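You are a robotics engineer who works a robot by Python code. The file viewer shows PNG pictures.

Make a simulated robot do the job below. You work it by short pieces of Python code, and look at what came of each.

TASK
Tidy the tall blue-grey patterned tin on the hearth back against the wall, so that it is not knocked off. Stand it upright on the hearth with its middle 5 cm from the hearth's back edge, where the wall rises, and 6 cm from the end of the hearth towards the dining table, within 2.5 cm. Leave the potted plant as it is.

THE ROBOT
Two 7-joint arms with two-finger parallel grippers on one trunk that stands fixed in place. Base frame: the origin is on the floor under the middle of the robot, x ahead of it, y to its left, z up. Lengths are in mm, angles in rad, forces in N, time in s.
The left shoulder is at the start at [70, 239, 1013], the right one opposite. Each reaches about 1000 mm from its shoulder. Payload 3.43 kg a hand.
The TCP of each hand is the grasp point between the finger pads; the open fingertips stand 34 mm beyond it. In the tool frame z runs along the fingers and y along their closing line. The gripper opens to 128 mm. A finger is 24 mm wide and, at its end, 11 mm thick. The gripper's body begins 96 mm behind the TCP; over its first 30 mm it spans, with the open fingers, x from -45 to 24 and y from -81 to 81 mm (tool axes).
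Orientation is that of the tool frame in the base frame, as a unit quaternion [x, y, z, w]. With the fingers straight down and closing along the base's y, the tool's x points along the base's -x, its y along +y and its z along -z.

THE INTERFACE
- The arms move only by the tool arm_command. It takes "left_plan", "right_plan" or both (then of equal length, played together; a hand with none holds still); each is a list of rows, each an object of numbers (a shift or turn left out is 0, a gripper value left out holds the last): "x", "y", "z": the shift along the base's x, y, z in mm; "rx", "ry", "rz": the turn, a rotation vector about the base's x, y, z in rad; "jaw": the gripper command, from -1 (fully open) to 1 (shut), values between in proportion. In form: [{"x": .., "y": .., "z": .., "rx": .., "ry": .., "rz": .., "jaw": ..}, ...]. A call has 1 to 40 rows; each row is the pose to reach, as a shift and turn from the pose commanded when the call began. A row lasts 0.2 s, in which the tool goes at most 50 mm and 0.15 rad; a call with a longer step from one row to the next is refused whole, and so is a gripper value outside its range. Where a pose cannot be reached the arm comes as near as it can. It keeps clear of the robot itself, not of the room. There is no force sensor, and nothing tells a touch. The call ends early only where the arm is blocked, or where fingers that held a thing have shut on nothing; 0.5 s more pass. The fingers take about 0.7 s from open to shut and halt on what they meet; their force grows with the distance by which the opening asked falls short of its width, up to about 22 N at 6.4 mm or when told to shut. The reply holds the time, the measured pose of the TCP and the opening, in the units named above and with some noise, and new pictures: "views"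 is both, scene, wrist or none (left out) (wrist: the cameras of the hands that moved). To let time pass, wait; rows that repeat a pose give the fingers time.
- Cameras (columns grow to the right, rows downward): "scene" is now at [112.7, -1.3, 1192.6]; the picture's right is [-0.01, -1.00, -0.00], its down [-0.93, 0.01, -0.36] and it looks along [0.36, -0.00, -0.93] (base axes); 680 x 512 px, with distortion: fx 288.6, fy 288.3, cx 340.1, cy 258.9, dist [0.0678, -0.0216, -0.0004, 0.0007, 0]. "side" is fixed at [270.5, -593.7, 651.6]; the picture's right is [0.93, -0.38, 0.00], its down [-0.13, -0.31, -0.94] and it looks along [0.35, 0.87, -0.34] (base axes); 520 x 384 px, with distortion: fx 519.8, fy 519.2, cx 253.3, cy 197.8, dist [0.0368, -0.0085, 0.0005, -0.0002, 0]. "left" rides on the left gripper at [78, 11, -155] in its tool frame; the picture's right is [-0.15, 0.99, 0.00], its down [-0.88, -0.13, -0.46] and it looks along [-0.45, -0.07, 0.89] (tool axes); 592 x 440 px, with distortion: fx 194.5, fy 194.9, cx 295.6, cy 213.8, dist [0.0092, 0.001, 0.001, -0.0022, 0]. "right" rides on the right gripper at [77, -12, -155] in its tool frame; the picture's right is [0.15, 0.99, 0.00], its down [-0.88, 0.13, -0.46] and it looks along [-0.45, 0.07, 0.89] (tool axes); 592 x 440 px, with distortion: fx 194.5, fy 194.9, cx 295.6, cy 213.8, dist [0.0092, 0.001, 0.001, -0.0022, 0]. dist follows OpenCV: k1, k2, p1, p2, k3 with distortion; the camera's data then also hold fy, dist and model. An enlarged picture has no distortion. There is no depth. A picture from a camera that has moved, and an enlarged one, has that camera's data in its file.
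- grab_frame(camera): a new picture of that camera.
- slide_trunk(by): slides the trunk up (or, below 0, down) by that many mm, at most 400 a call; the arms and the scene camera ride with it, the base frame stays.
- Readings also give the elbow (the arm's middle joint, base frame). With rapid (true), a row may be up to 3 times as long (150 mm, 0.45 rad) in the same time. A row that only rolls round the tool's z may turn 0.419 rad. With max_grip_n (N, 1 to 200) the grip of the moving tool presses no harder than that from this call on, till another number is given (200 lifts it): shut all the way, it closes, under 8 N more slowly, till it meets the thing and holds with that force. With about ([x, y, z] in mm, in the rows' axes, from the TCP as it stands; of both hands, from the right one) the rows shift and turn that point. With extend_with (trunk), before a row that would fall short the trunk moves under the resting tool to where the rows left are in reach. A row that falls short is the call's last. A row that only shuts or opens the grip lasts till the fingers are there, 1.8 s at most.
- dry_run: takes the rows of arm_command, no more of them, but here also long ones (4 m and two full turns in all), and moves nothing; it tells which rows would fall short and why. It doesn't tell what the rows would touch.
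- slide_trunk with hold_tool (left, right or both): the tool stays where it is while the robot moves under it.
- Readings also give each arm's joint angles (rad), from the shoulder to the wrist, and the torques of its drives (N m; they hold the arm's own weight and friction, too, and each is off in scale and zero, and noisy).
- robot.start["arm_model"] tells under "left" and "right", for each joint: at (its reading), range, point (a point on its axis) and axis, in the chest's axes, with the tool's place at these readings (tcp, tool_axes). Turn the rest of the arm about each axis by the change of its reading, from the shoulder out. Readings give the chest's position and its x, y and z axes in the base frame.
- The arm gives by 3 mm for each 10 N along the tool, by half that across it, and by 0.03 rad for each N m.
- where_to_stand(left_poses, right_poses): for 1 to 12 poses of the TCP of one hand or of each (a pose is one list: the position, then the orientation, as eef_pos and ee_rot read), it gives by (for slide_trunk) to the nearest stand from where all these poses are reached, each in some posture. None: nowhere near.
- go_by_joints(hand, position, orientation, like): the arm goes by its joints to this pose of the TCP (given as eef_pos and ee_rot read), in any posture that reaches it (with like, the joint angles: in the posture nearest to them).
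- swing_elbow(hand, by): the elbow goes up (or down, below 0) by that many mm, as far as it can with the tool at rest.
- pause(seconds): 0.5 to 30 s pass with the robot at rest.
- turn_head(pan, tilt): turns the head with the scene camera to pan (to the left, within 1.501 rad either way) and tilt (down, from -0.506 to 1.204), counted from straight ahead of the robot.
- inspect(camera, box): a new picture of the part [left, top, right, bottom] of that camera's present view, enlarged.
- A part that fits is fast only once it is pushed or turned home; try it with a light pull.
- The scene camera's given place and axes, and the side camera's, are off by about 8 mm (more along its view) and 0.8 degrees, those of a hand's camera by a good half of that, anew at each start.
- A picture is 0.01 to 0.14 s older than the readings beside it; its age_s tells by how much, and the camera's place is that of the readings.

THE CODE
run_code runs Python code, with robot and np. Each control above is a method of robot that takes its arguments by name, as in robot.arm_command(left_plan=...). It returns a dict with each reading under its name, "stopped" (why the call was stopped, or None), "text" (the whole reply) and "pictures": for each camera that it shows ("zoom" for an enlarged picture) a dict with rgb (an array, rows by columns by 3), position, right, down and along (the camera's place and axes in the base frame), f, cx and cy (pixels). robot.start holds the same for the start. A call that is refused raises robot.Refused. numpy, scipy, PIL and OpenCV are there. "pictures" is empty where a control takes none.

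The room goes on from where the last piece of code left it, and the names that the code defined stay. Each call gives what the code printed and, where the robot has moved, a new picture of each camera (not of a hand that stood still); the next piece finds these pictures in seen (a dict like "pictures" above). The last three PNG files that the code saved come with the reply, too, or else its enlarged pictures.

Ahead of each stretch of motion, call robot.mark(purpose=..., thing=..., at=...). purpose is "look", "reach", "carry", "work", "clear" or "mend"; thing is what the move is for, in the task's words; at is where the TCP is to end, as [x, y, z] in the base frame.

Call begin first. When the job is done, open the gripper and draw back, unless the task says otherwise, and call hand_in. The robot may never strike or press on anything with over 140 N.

Request:
begin()

```text
The code runs in /workdir/runs/start0.
time_s: 0.0
left_eef_pos: [318.0, 172.0, 468.2]
left_ee_rot: [0.0, 1.0, 0.0, -0.001]
left_grip_width: 128.2
left_joint angles: [-0.253, -0.108, -0.127, 2.231, -0.148, -1.986, 0.037]
left_joint torques: [3.9, -3.78, -1.82, 6.36, 0.05, 0.01, -0.04]
left_elbow: [-5.4, 189.5, 591.9]
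right_eef_pos: [595.7, -204.7, 503.1]
right_ee_rot: [0.0, 1.0, 0.0, 0.0]
right_grip_width: 127.8
right_joint angles: [0.602, 0.419, -0.728, 1.56, 0.691, -1.763, 0.661]
right_joint torques: [26.0, 3.13, 6.72, 2.29, -0.13, 0.34, -0.2]
right_elbow: [315.3, -393.2, 693.9]
trunk travel left (down, up): [-493.0, 447.0]
chest position: [1.7, -1.0, 1017.6]
chest axes: [[1.0, 0.0002, -0.0025], [-0.0002, 1.0, 0.0006], [0.0025, -0.0006, 1.0]]
head pan, tilt: [-0.01, 1.201]
at 0 s; pictures: scene, right, left, side
```

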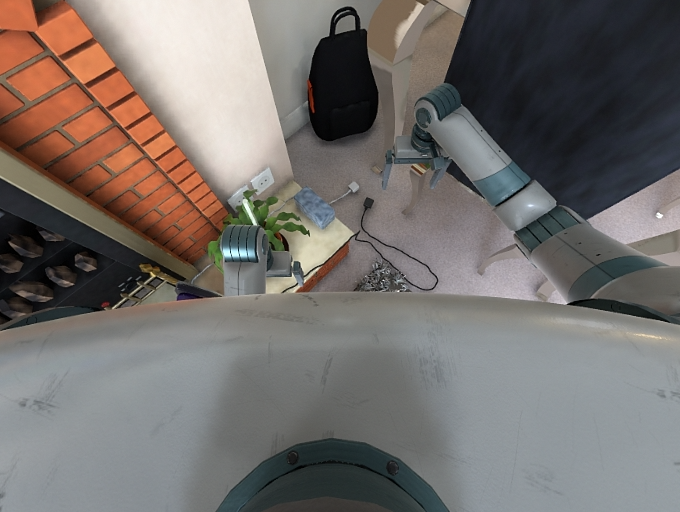

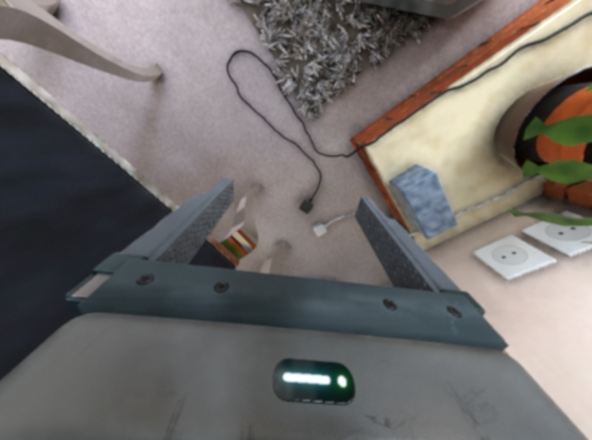

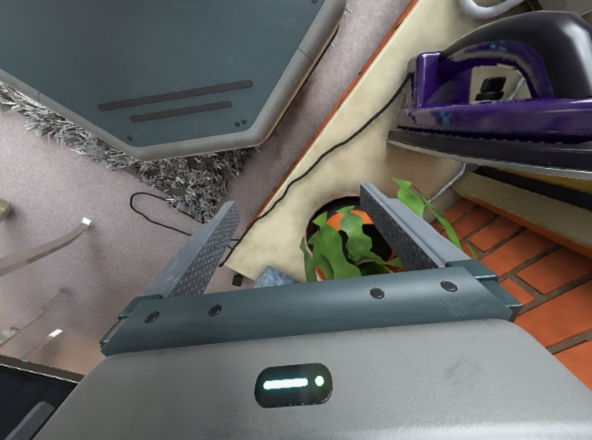

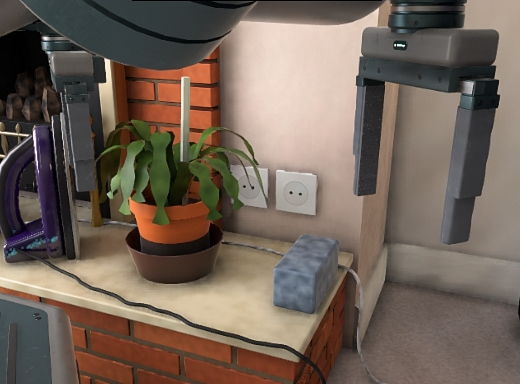

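```python
print(robot.start.keys())
for k,v in robot.start['pictures'].items():
    print(k, {a:b for a,b in v.items() if a!='rgb'})
print(robot.start['arm_model'])
z1=robot.inspect(camera='side',box=[240,200,400,340])
z2=robot.inspect(camera='scene',box=[250,150,380,280])
z3=robot.inspect(camera='right',box=[340,120,500,280])
print(z1['text'])
```

```text
dict_keys(['stopped', 'text', 'time_s', 'left_eef_pos', 'left_ee_rot', 'left_grip_width', 'left_joint angles', 'left_joint torques', 'left_elbow', 'right_eef_pos', 'right_ee_rot', 'right_grip_width', 'right_joint angles', 'right_joint torques', 'right_elbow', 'trunk travel left (down, up)', 'chest position', 'chest axes', 'head pan, tilt', 'pictures', 'arm_model'])
scene {'position': array([ 112.7,   -1.3, 1192.6]), 'right': array([-9.6e-03, -1.0e+00, -6.0e-04]), 'down': array([-0.9329,  0.0092, -0.36  ]), 'along': array([ 0.36  , -0.0029, -0.9329]), 'f': 288.6, 'cx': 340.1, 'cy': 258.9, 'fy': 288.3, 'dist': array([ 0.0678, -0.0216, -0.0004,  0.0007,  0.    ]), 'model': 'radial', 'age_s': 0.118}
right {'position': array([ 518.9, -217.5,  659.8]), 'right': array([-1.468e-01,  9.891e-01, -4.000e-04]), 'down': array([0.8812, 0.131 , 0.4543]), 'along': array([ 0.4495,  0.0663, -0.8908]), 'f': 194.5, 'cx': 295.6, 'cy': 213.8, 'fy': 194.9, 'dist': array([ 0.0092,  0.001 ,  0.001 , -0.0022,  0.    ]), 'model': 'radial', 'age_s': 0.113}
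left {'position': array([240.4, 183.7, 624. ]), 'right': array([1.470e-01, 9.891e-01, 4.000e-04]), 'down': array([ 0.8818, -0.1312,  0.453 ]), 'along': array([ 0.4481, -0.0663, -0.8915]), 'f': 194.5, 'cx': 295.6, 'cy': 213.8, 'fy': 194.9, 'dist': array([ 0.0092,  0.001 ,  0.001 , -0.0022,  0.    ]), 'model': 'radial', 'age_s': 0.117}
side {'position': array([ 270.5, -593.7,  651.6]), 'right': array([ 0.9266, -0.3761,  0.    ]), 'down': array([-0.1269, -0.3128, -0.9413]), 'along': array([ 0.354 ,  0.8722, -0.3375]), 'f': 519.8, 'cx': 253.3, 'cy': 197.8, 'fy': 519.2, 'dist': array([ 0.0368, -0.0085,  0.0005, -0.0002,  0.    ]), 'model': 'radial', 'age_s': 0.133}
{'left': {'at': [-0.2522, -0.10734, -0.12723, 2.23123, -0.14765, -1.98706, 0.03752], 'range': [[-1.15192, 2.96706], [-0.40143, 2.56563], [-2.56563, 2.56563], [0.03491, 2.51327], [-2.86234, 2.86234], [-2.00713, 2.00713], [-3.00197, 3.00197]], 'point': [[67.5, 163.9, -5.1], [67.5, 240.1, -5.1], [35.9, 226.2, -128.9], [-6.3, 189.8, -425.4], [105.0, 180.9, -410.9], [313.8, 173.2, -317.6], [314.0, 173.1, -372.6]], 'axis': [[0.0, -1.0, 0.0006], [0.969, -0.0002, -0.2472], [0.2457, 0.1077, 0.9633], [-0.0967, -0.9861, 0.135], [-0.9125, 0.0337, -0.4078], [-0.0371, -0.9993, 0.0006], [-0.0038, 0.0007, 1.0]], 'slides': [False, False, False, False, False, False, False], 'tcp': [314.7, 173.0, -553.6], 'tool_axes': [[-1.0, -0.0003, -0.0038], [-0.0003, 1.0, -0.0007], [0.0038, -0.0007, -1.0]]}, 'right': {'at': [0.60127, 0.41905, -0.72763, 1.56032, 0.69115, -1.76226, 0.66113], 'range': [[-1.15192, 2.96706], [-0.40143, 2.56563], [-2.56563, 2.56563], [0.03491, 2.51327], [-2.86234, 2.86234], [-2.00713, 2.00713], [-3.00197, 3.00197]], 'point': [[67.5, -162.7, -4.9], [67.5, -238.8, -4.8], [134.1, -291.2, -101.4], [314.7, -393.5, -320.3],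 [414.8, -342.0, -324.1], [591.9, -204.0, -280.0], [592.1, -204.0, -335.0]], 'axis': [[0.0, -1.0, 0.0006], [-0.8232, -0.0004, -0.5677], [0.5186, -0.4074, -0.7517], [0.3749, -0.6818, 0.6282], [0.7739, 0.6033, 0.1929], [0.6143, -0.7891, 0.0035], [0.0043, -0.0011, -1.0]], 'slides': [False, False, False, False, False, False, False], 'tcp': [592.9, -204.2, -516.0], 'tool_axes': [[-1.0, -0.0004, -0.0043], [-0.0004, 1.0, -0.0011], [0.0043, -0.0011, -1.0]]}}
2.76 times; it has an f, cx and cy of its own
at 0 s; pictures: 002_zoom.png, 003_zoom.png, 004_zoom.png
```

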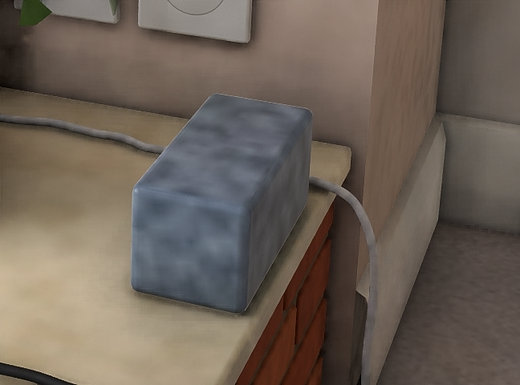

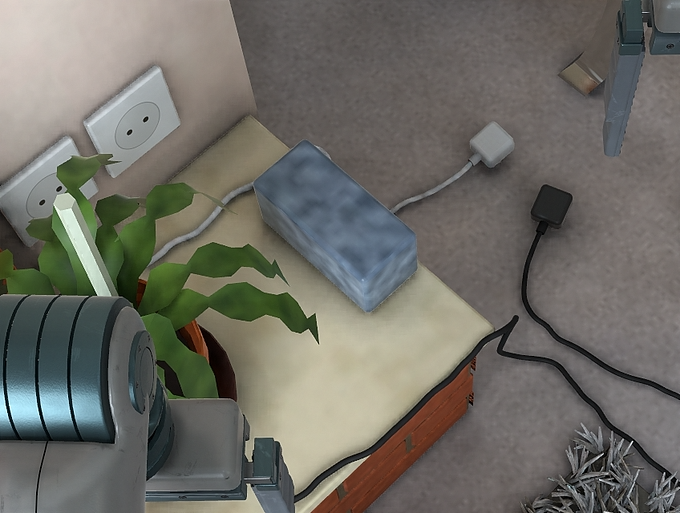

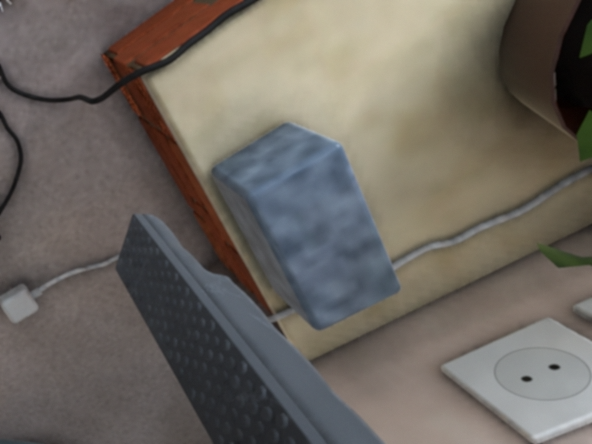

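```python
import cv2
from PIL import Image
def save(p,name,scale=1):
    im=Image.fromarray(p['rgb'])
    if scale!=1: im=im.resize((int(im.width*scale),int(im.height*scale)),Image.LANCZOS)
    im.save(name)
A=robot.inspect(camera='side',box=[260,222,380,322])['pictures']['zoom']
B=robot.inspect(camera='scene',box=[270,170,370,246])['pictures']['zoom']
C=robot.inspect(camera='right',box=[340,135,480,255])['pictures']['zoom']
for p in (A,B,C): print({a:b for a,b in p.items() if a!='rgb'},p['rgb'].shape)
save(A,'A.png',2);save(B,'B.png',2);save(C,'C.png',2)
```

```text
{'position': array([ 270.5, -593.7,  651.6]), 'right': array([ 0.9266, -0.3761,  0.    ]), 'down': array([-0.1269, -0.3128, -0.9413]), 'along': array([ 0.354 ,  0.8722, -0.3375]), 'f': 2005.1, 'cx': 3.1, 'cy': -93.4, 'age_s': 0.133} (385, 520, 3)
{'position': array([ 112.7,   -1.3, 1192.6]), 'right': array([-9.6e-03, -1.0e+00, -6.0e-04]), 'down': array([-0.9329,  0.0092, -0.36  ]), 'along': array([ 0.36  , -0.0029, -0.9329]), 'f': 1960.5, 'cx': 475.7, 'cy': 600.5, 'age_s': 0.118} (513, 680, 3)
{'position': array([ 518.9, -217.5,  659.8]), 'right': array([-1.468e-01,  9.891e-01, -4.000e-04]), 'down': array([0.8812, 0.131 , 0.4543]), 'along': array([ 0.4495,  0.0663, -0.8908]), 'f': 721.1, 'cx': -127.4, 'cy': 291.6, 'age_s': 0.113} (444, 592, 3)
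at 0 s; pictures: A.png, B.png, C.png
```

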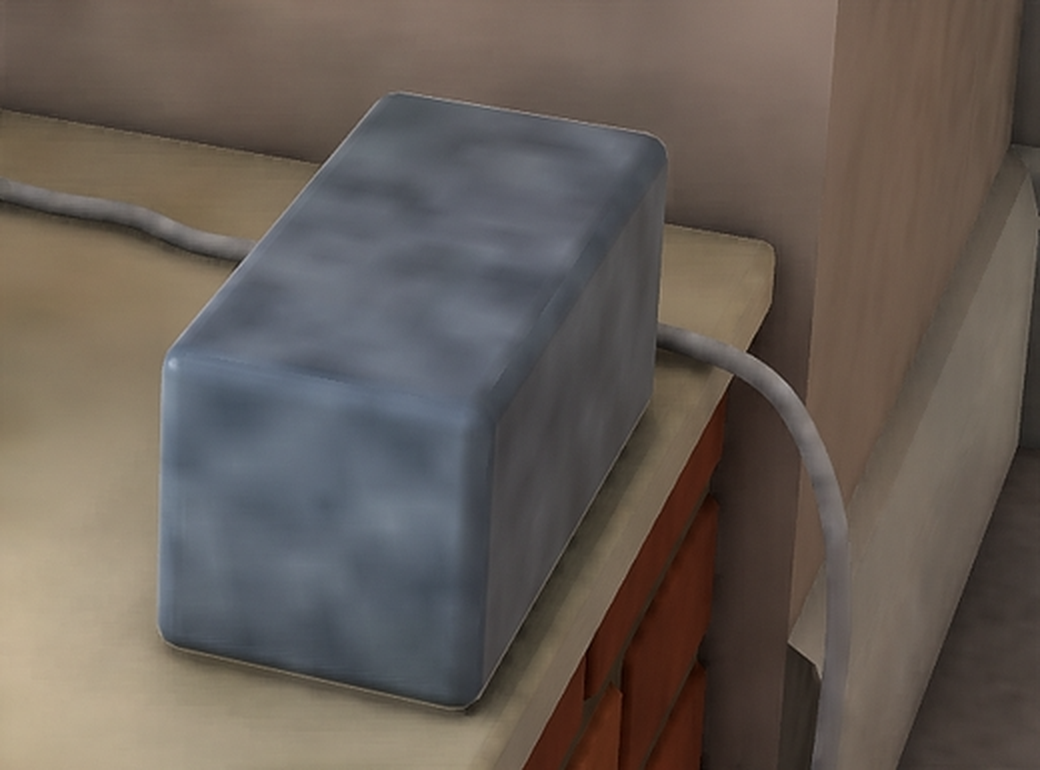

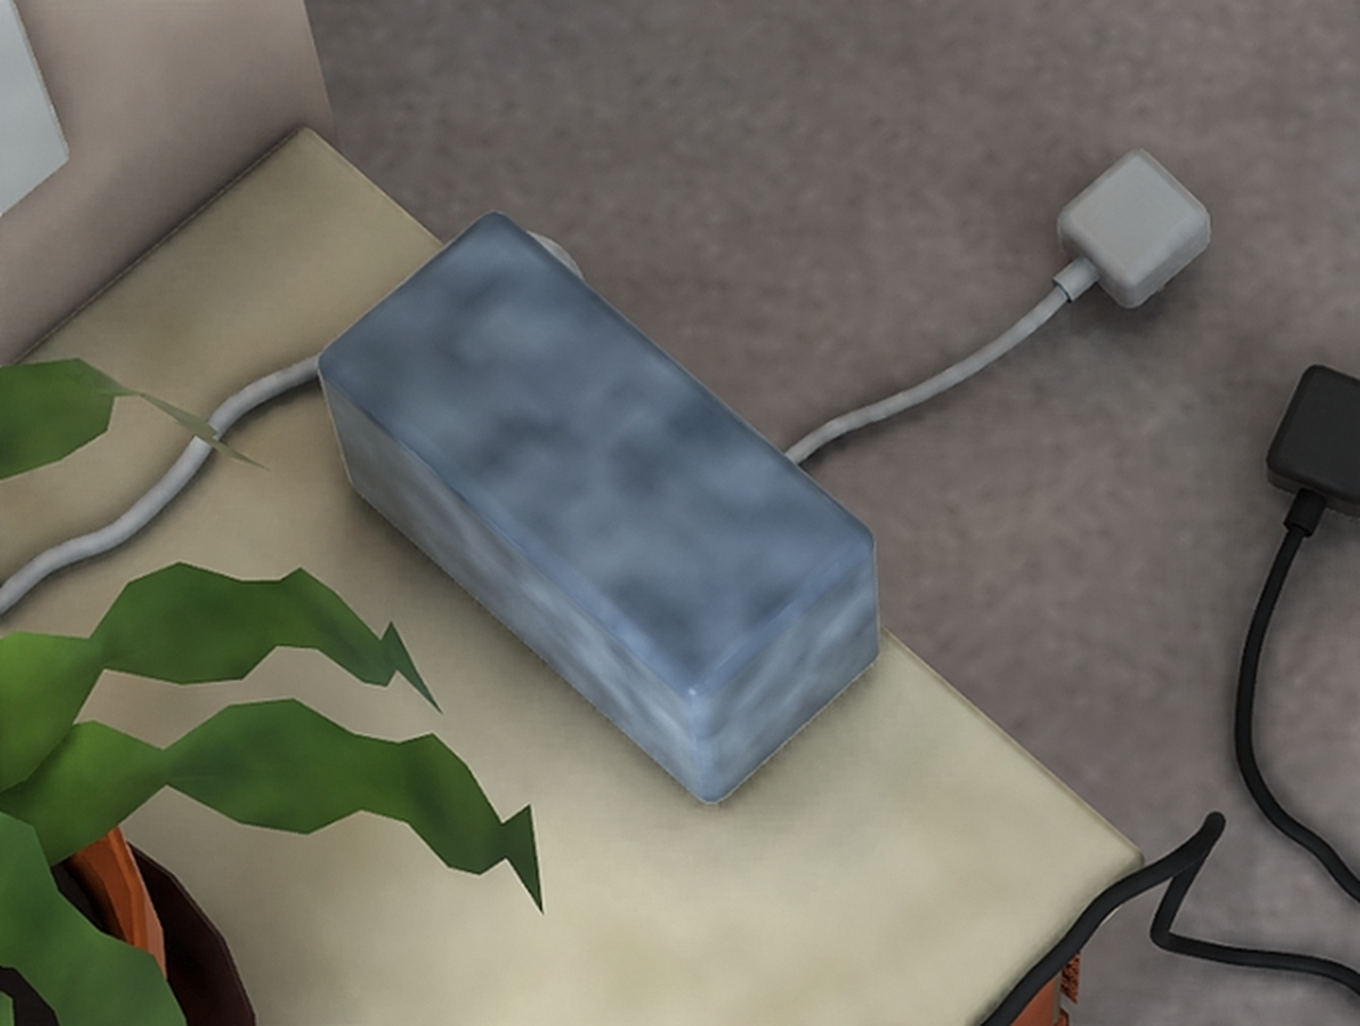

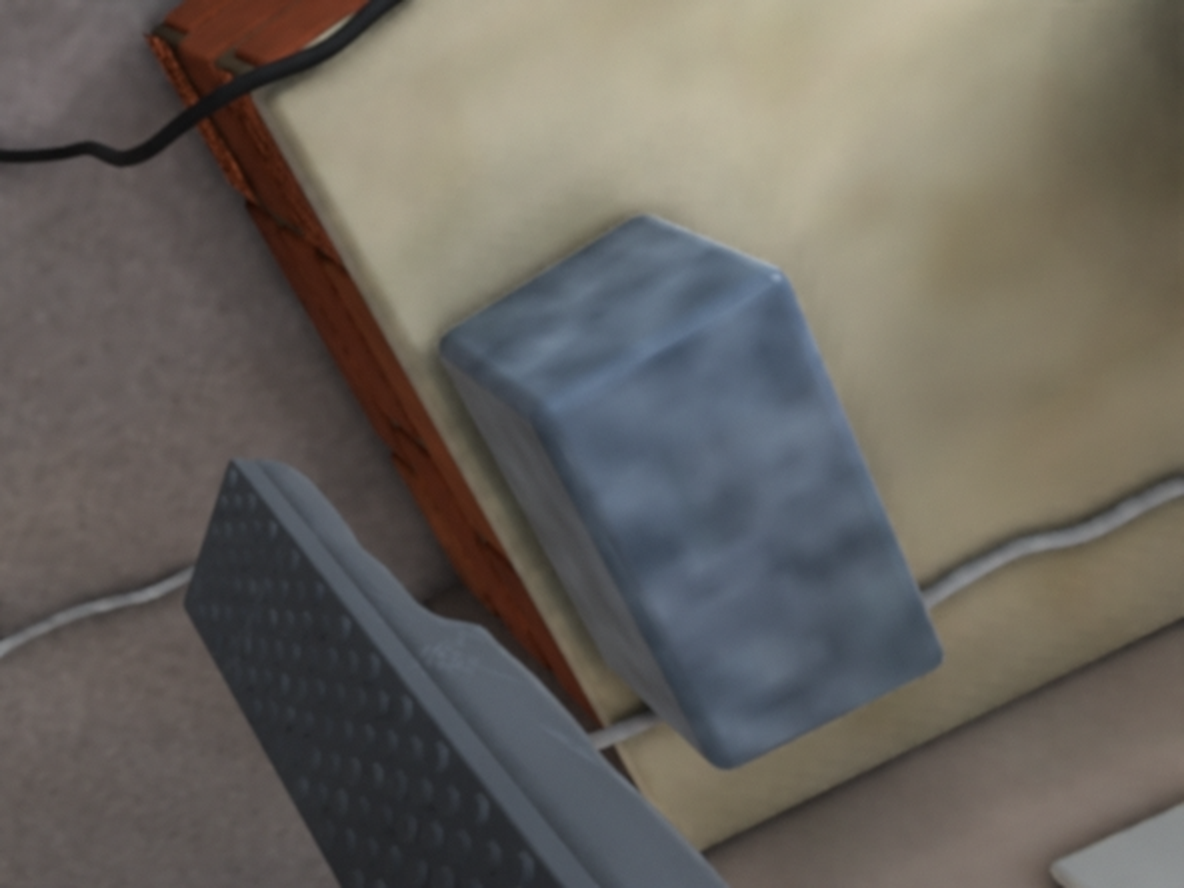

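```python
def ray(p,u,v,s=1):
    u=(u+0.5)/s-0.5; v=(v+0.5)/s-0.5
    if 'dist' in p:
        K=np.array([[p['f'],0,p['cx']],[0,p['fy'],p['cy']],[0,0,1]])
        x,y=cv2.undistortPoints(np.array([[[u,v]]],float),K,p['dist'])[0,0]
    else: x=(u-p['cx'])/p['f']; y=(v-p['cy'])/p['f']
    d=p['along']+x*p['right']+y*p['down']
    return np.array(p['position'],float),d/np.linalg.norm(d)
def tri(rs):
    M=np.zeros((3,3));b=np.zeros(3)
    for o,d in rs:
        P=np.eye(3)-np.outer(d,d);M+=P;b+=P@o
    X=np.linalg.solve(M,b)
    return X,[round(float(np.linalg.norm(np.cross(X-o,d))),1) for o,d in rs]
def onz(r,z):
    o,d=r;return o+d*(z-o[2])/d[2]
def proj(p,X,s=1):
    X=np.atleast_2d(X)-p['position']
    c=np.stack([X@p['right'],X@p['down'],X@p['along']],1)
    if 'dist' in p:
        K=np.array([[p['f'],0,p['cx']],[0,p['fy'],p['cy']],[0,0,1]])
        uv=cv2.projectPoints(c,np.zeros(3),np.zeros(3),K,p['dist'])[0][:,0]
    else: uv=c[:,:2]/c[:,2:]*p['f']+[p['cx'],p['cy']]
    return (uv+0.5)*s-0.5
np.set_printoptions(precision=3,suppress=True)
pts={'TNL':[(163,352),(692,695),(785,272)],'TNR':[(497,405),(875,535),(545,412)],'TFL':[(388,89),(314,362),(947,665)],'TFR':[(668,135),(495,206),(718,775)],'BNL':[(157,643),(712,808),(645,211)],'BNR':[(476,714),(880,660),(436,343)],'HB':[(772,242),(305,126),(685,858)]}
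P={}
for k,v in pts.items():
    rs=[ray(p,*uv,2) for p,uv in zip((A,B,C),v)]
    P[k],e=tri(rs); print(k,P[k],e, tri(rs[:2])[0],tri(rs[1:])[0])
print(tri([ray(B,1145,858,2),ray(C,255,95,2)]))
for a,b in [('TNL','TNR'),('TFL','TFR'),('TNL','TFL'),('TNR','TFR'),('TNL','BNL'),('TNR','BNR')]: print(a,b,np.linalg.norm(P[a]-P[b]),P[b]-P[a])
S0=robot.start['pictures']
save(S0['scene'],'s.png',2);save(S0['side'],'d.png',2);save(S0['right'],'r.png',2)
```

```text
TNL [582.103  62.992 287.667] [14.7, 19.2, 5.9] [587.115  64.182 283.916] [581.623  55.93  309.841]
TNR [629.605  16.091 288.266] [12.3, 18.4, 7.4] [635.955  17.064 284.538] [625.104   9.691 312.866]
TFL [686.226 167.44  285.64 ] [14.5, 18.2, 5.3] [690.764 168.116 282.462] [684.259 159.581 303.687]
TFR [735.171 121.115 284.169] [14.9, 19.2, 4.8] [739.122 121.65  282.608] [733.093 114.112 300.964]
BNL [581.324  61.334 222.647] [15.5, 20.3, 6.5] [586.772  62.454 218.016] [579.998  53.671 250.59 ]
BNR [630.316  16.22  219.146] [14.0, 18.8, 6.1] [635.369  16.682 215.597] [625.92    9.393 248.488]
HB [811.883 188.059 214.494] [16.7, 20.5, 4.5] [815.659 188.398 212.765] [808.791 179.754 233.29 ]
(array([565.478, -63.548, 249.418]), [10.7, 10.7])
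TNL TNR 66.75656607012714 [ 47.502 -46.901   0.599]
TFL TFR 67.4077207851806 [ 48.945 -46.325  -1.47 ]
TNL TFL 147.4962562345334 [104.123 104.448  -2.027]
TNR TFR 148.966450317023 [105.566 105.024  -4.097]
TNL BNL 65.04611960659861 [ -0.779  -1.658 -65.02 ]
TNR BNR 69.12337977050309 [  0.712   0.129 -69.12 ]
at 0 s; pictures: s.png, d.png, r.png
```

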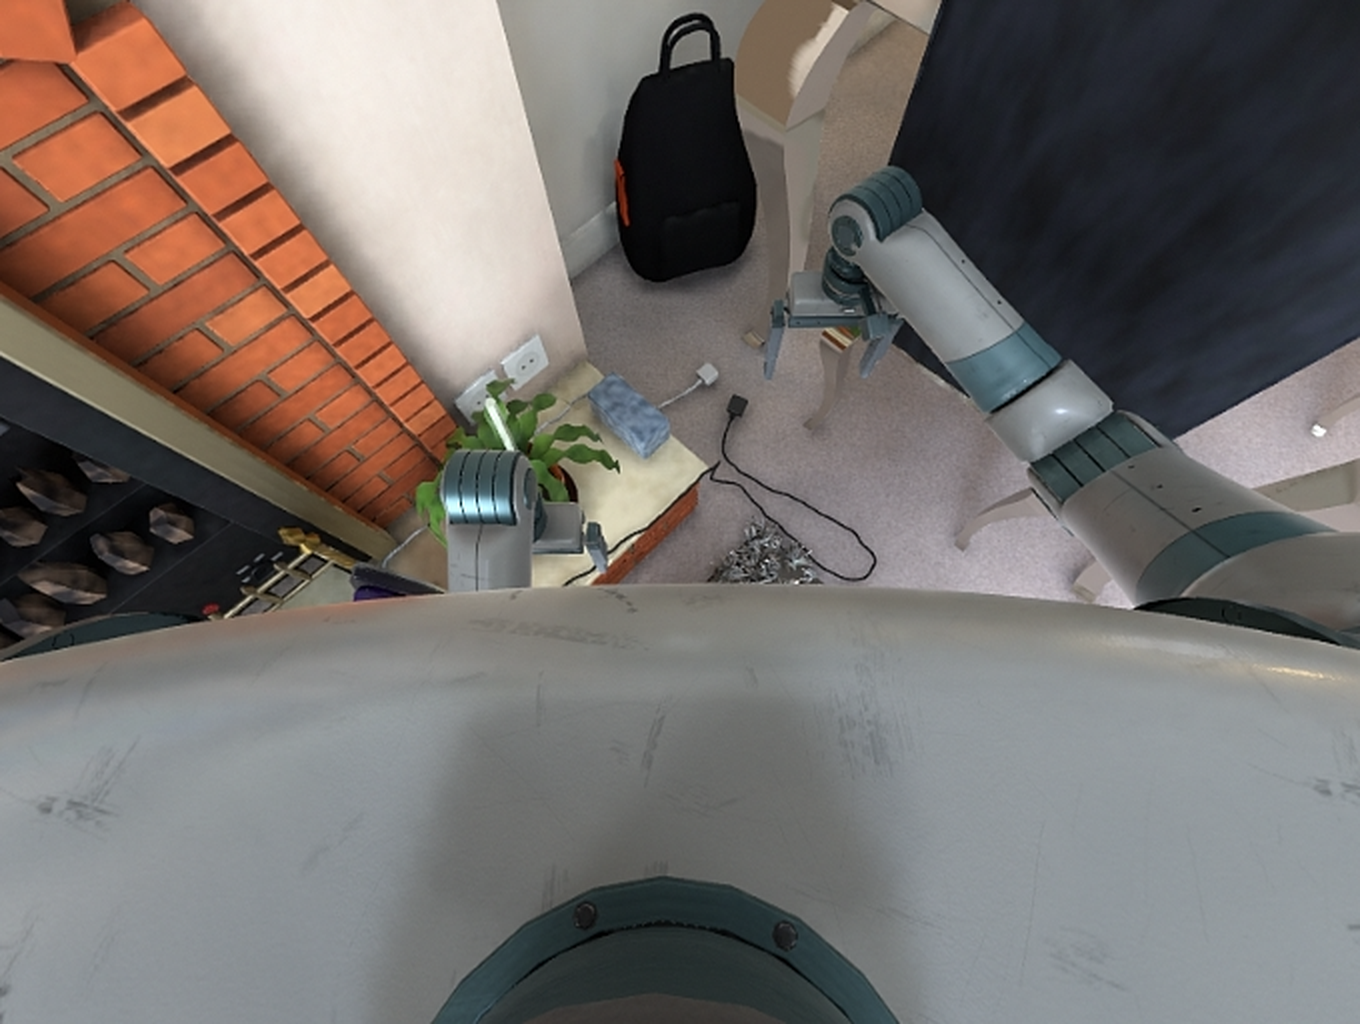

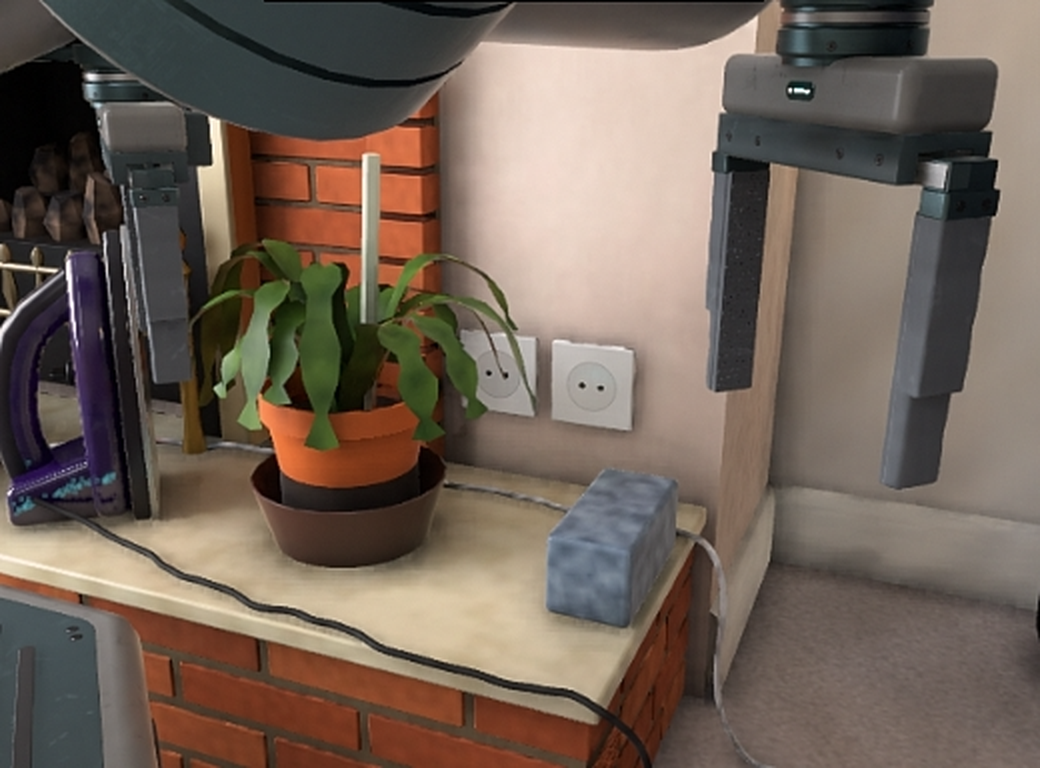

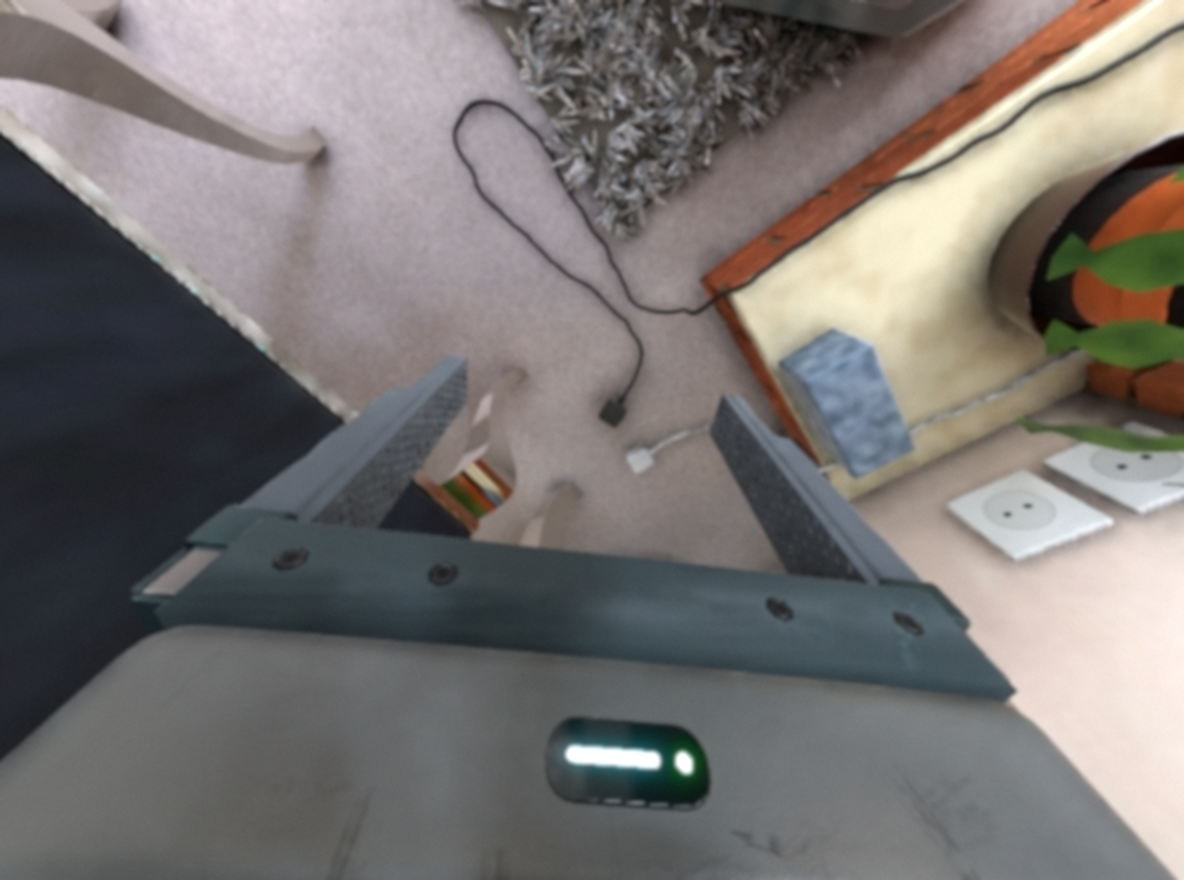

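```python
def zoom(cam,box,name,s=2):
    p=robot.inspect(camera=cam,box=box)['pictures']['zoom'];save(p,name,s);return p
A2=zoom('side',[340,150,490,260],'A2.png')
B2=zoom('scene',[345,135,455,217],'B2.png')
A3=zoom('side',[50,60,330,230],'A3.png')
```

```text
at 0 s; pictures: A2.png, B2.png, A3.png
```

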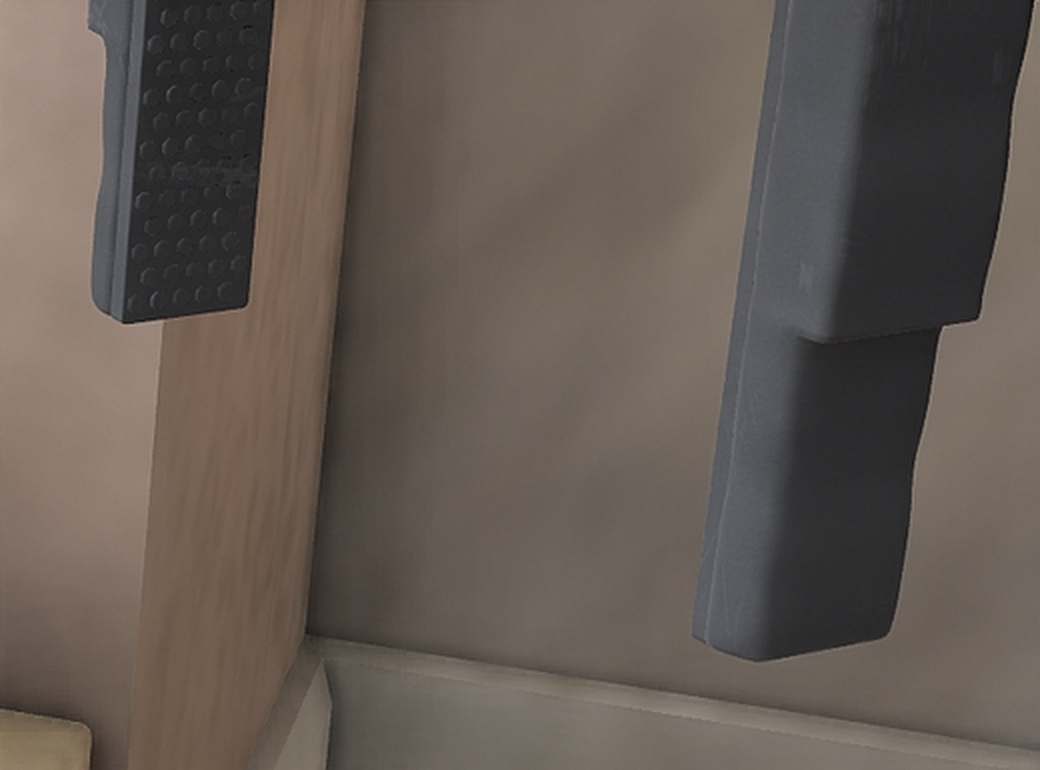

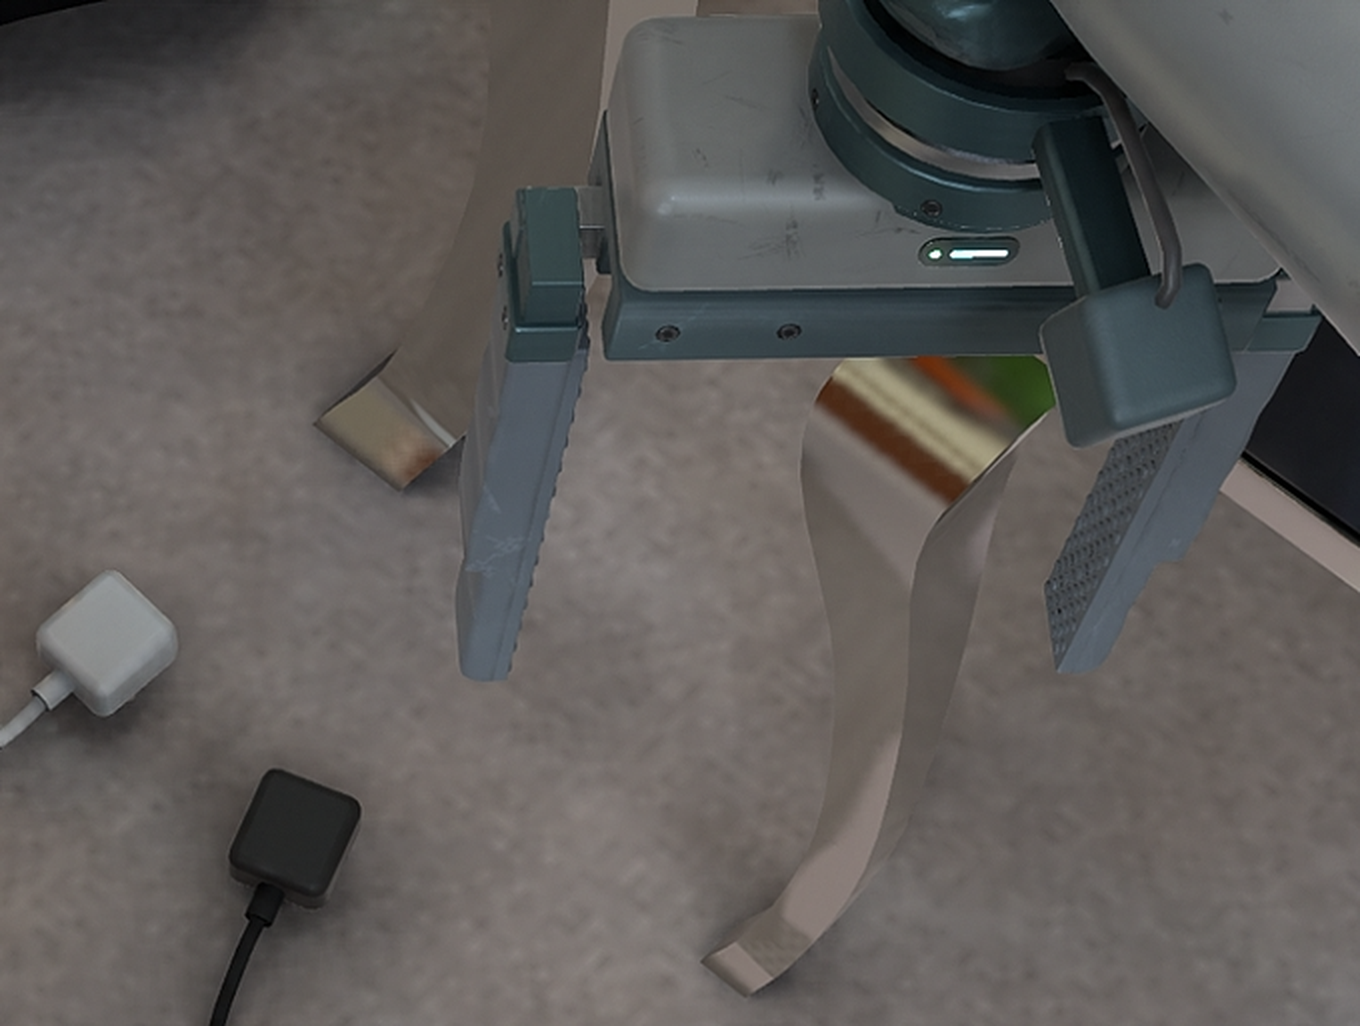

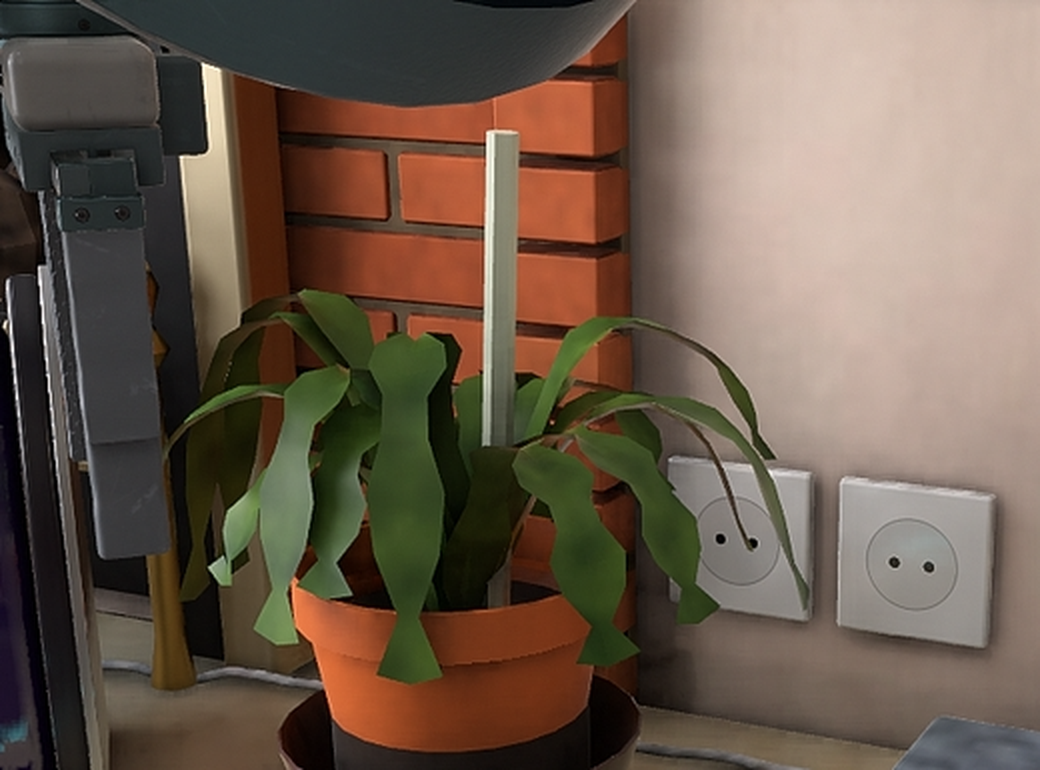

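```python
B3=zoom('scene',[215,155,295,215],'B3.png')
C2=zoom('right',[460,195,592,294],'C2.png')
C3=zoom('right',[205,130,395,272],'C3.png')
```

```text
at 0 s; pictures: B3.png, C2.png, C3.png
```

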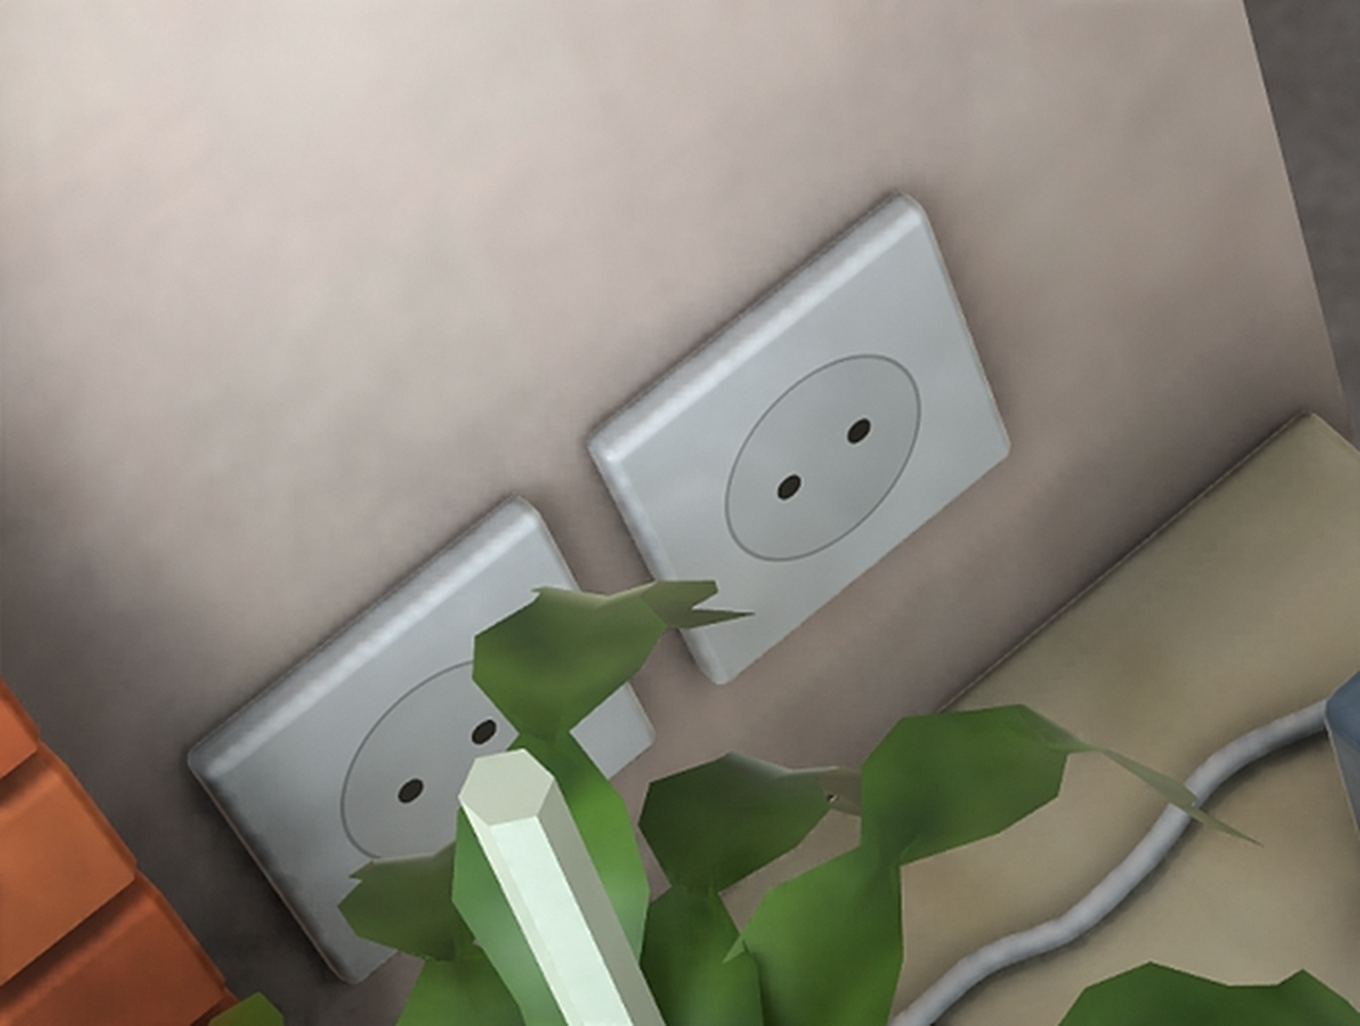

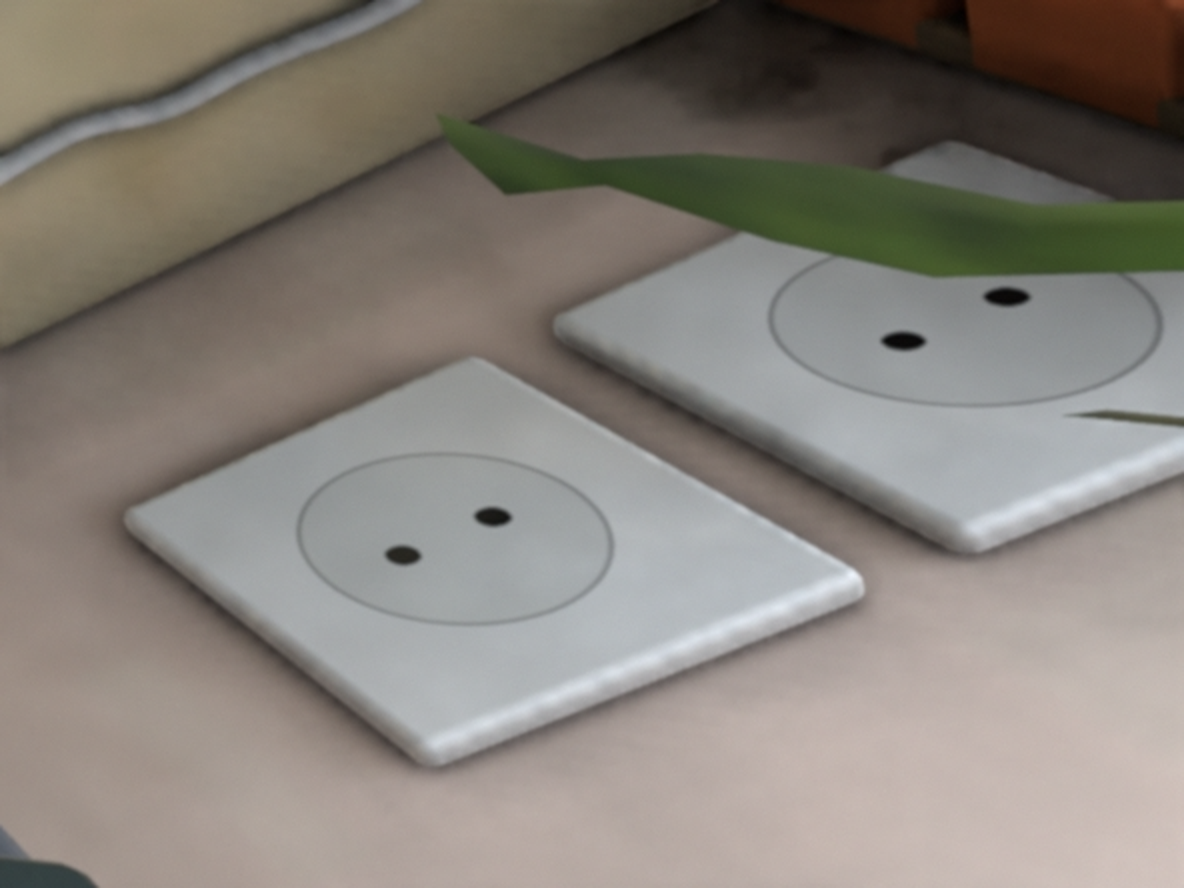

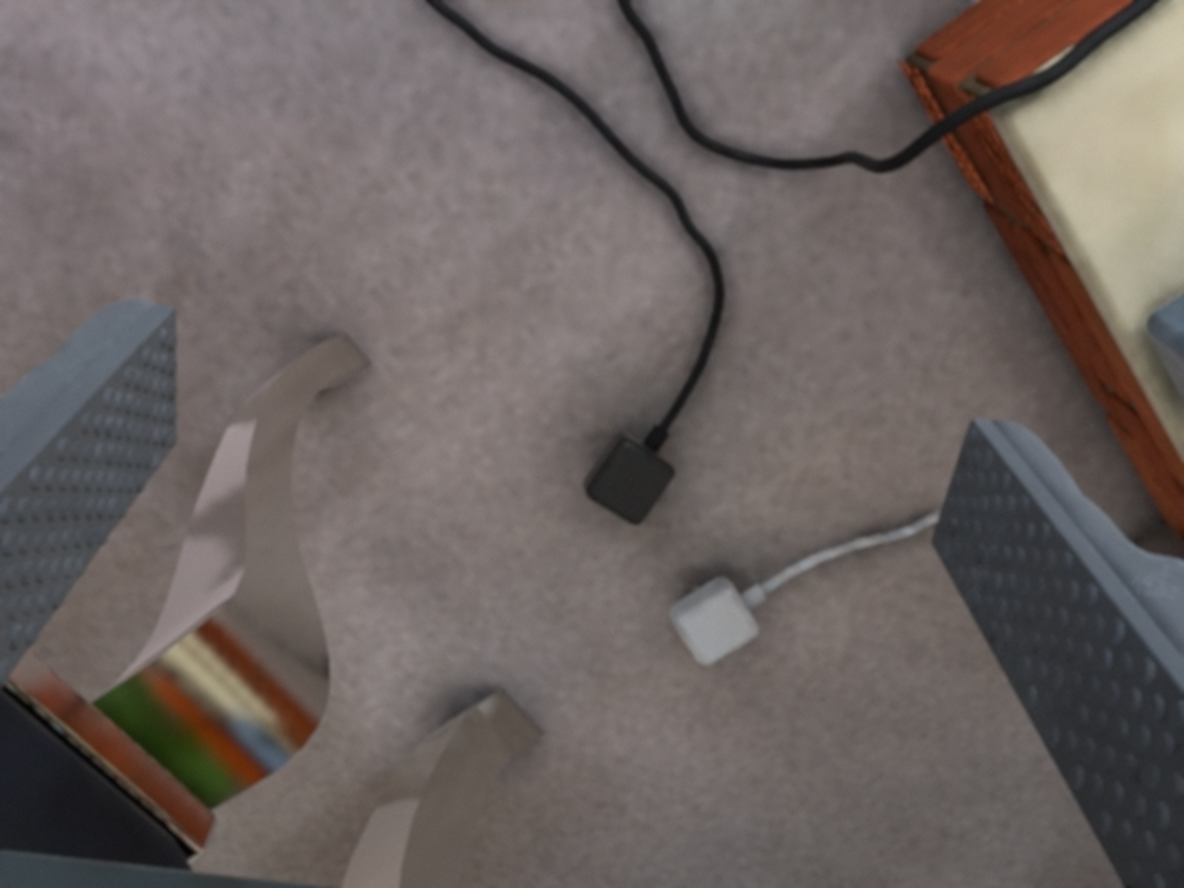

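```python
B4=zoom('scene',[270,225,370,300],'B4.png')
L1=zoom('left',[200,165,390,307],'L1.png')
A4=zoom('side',[220,280,360,384],'A4.png')
```

```text
at 0 s; pictures: B4.png, L1.png, A4.png
```

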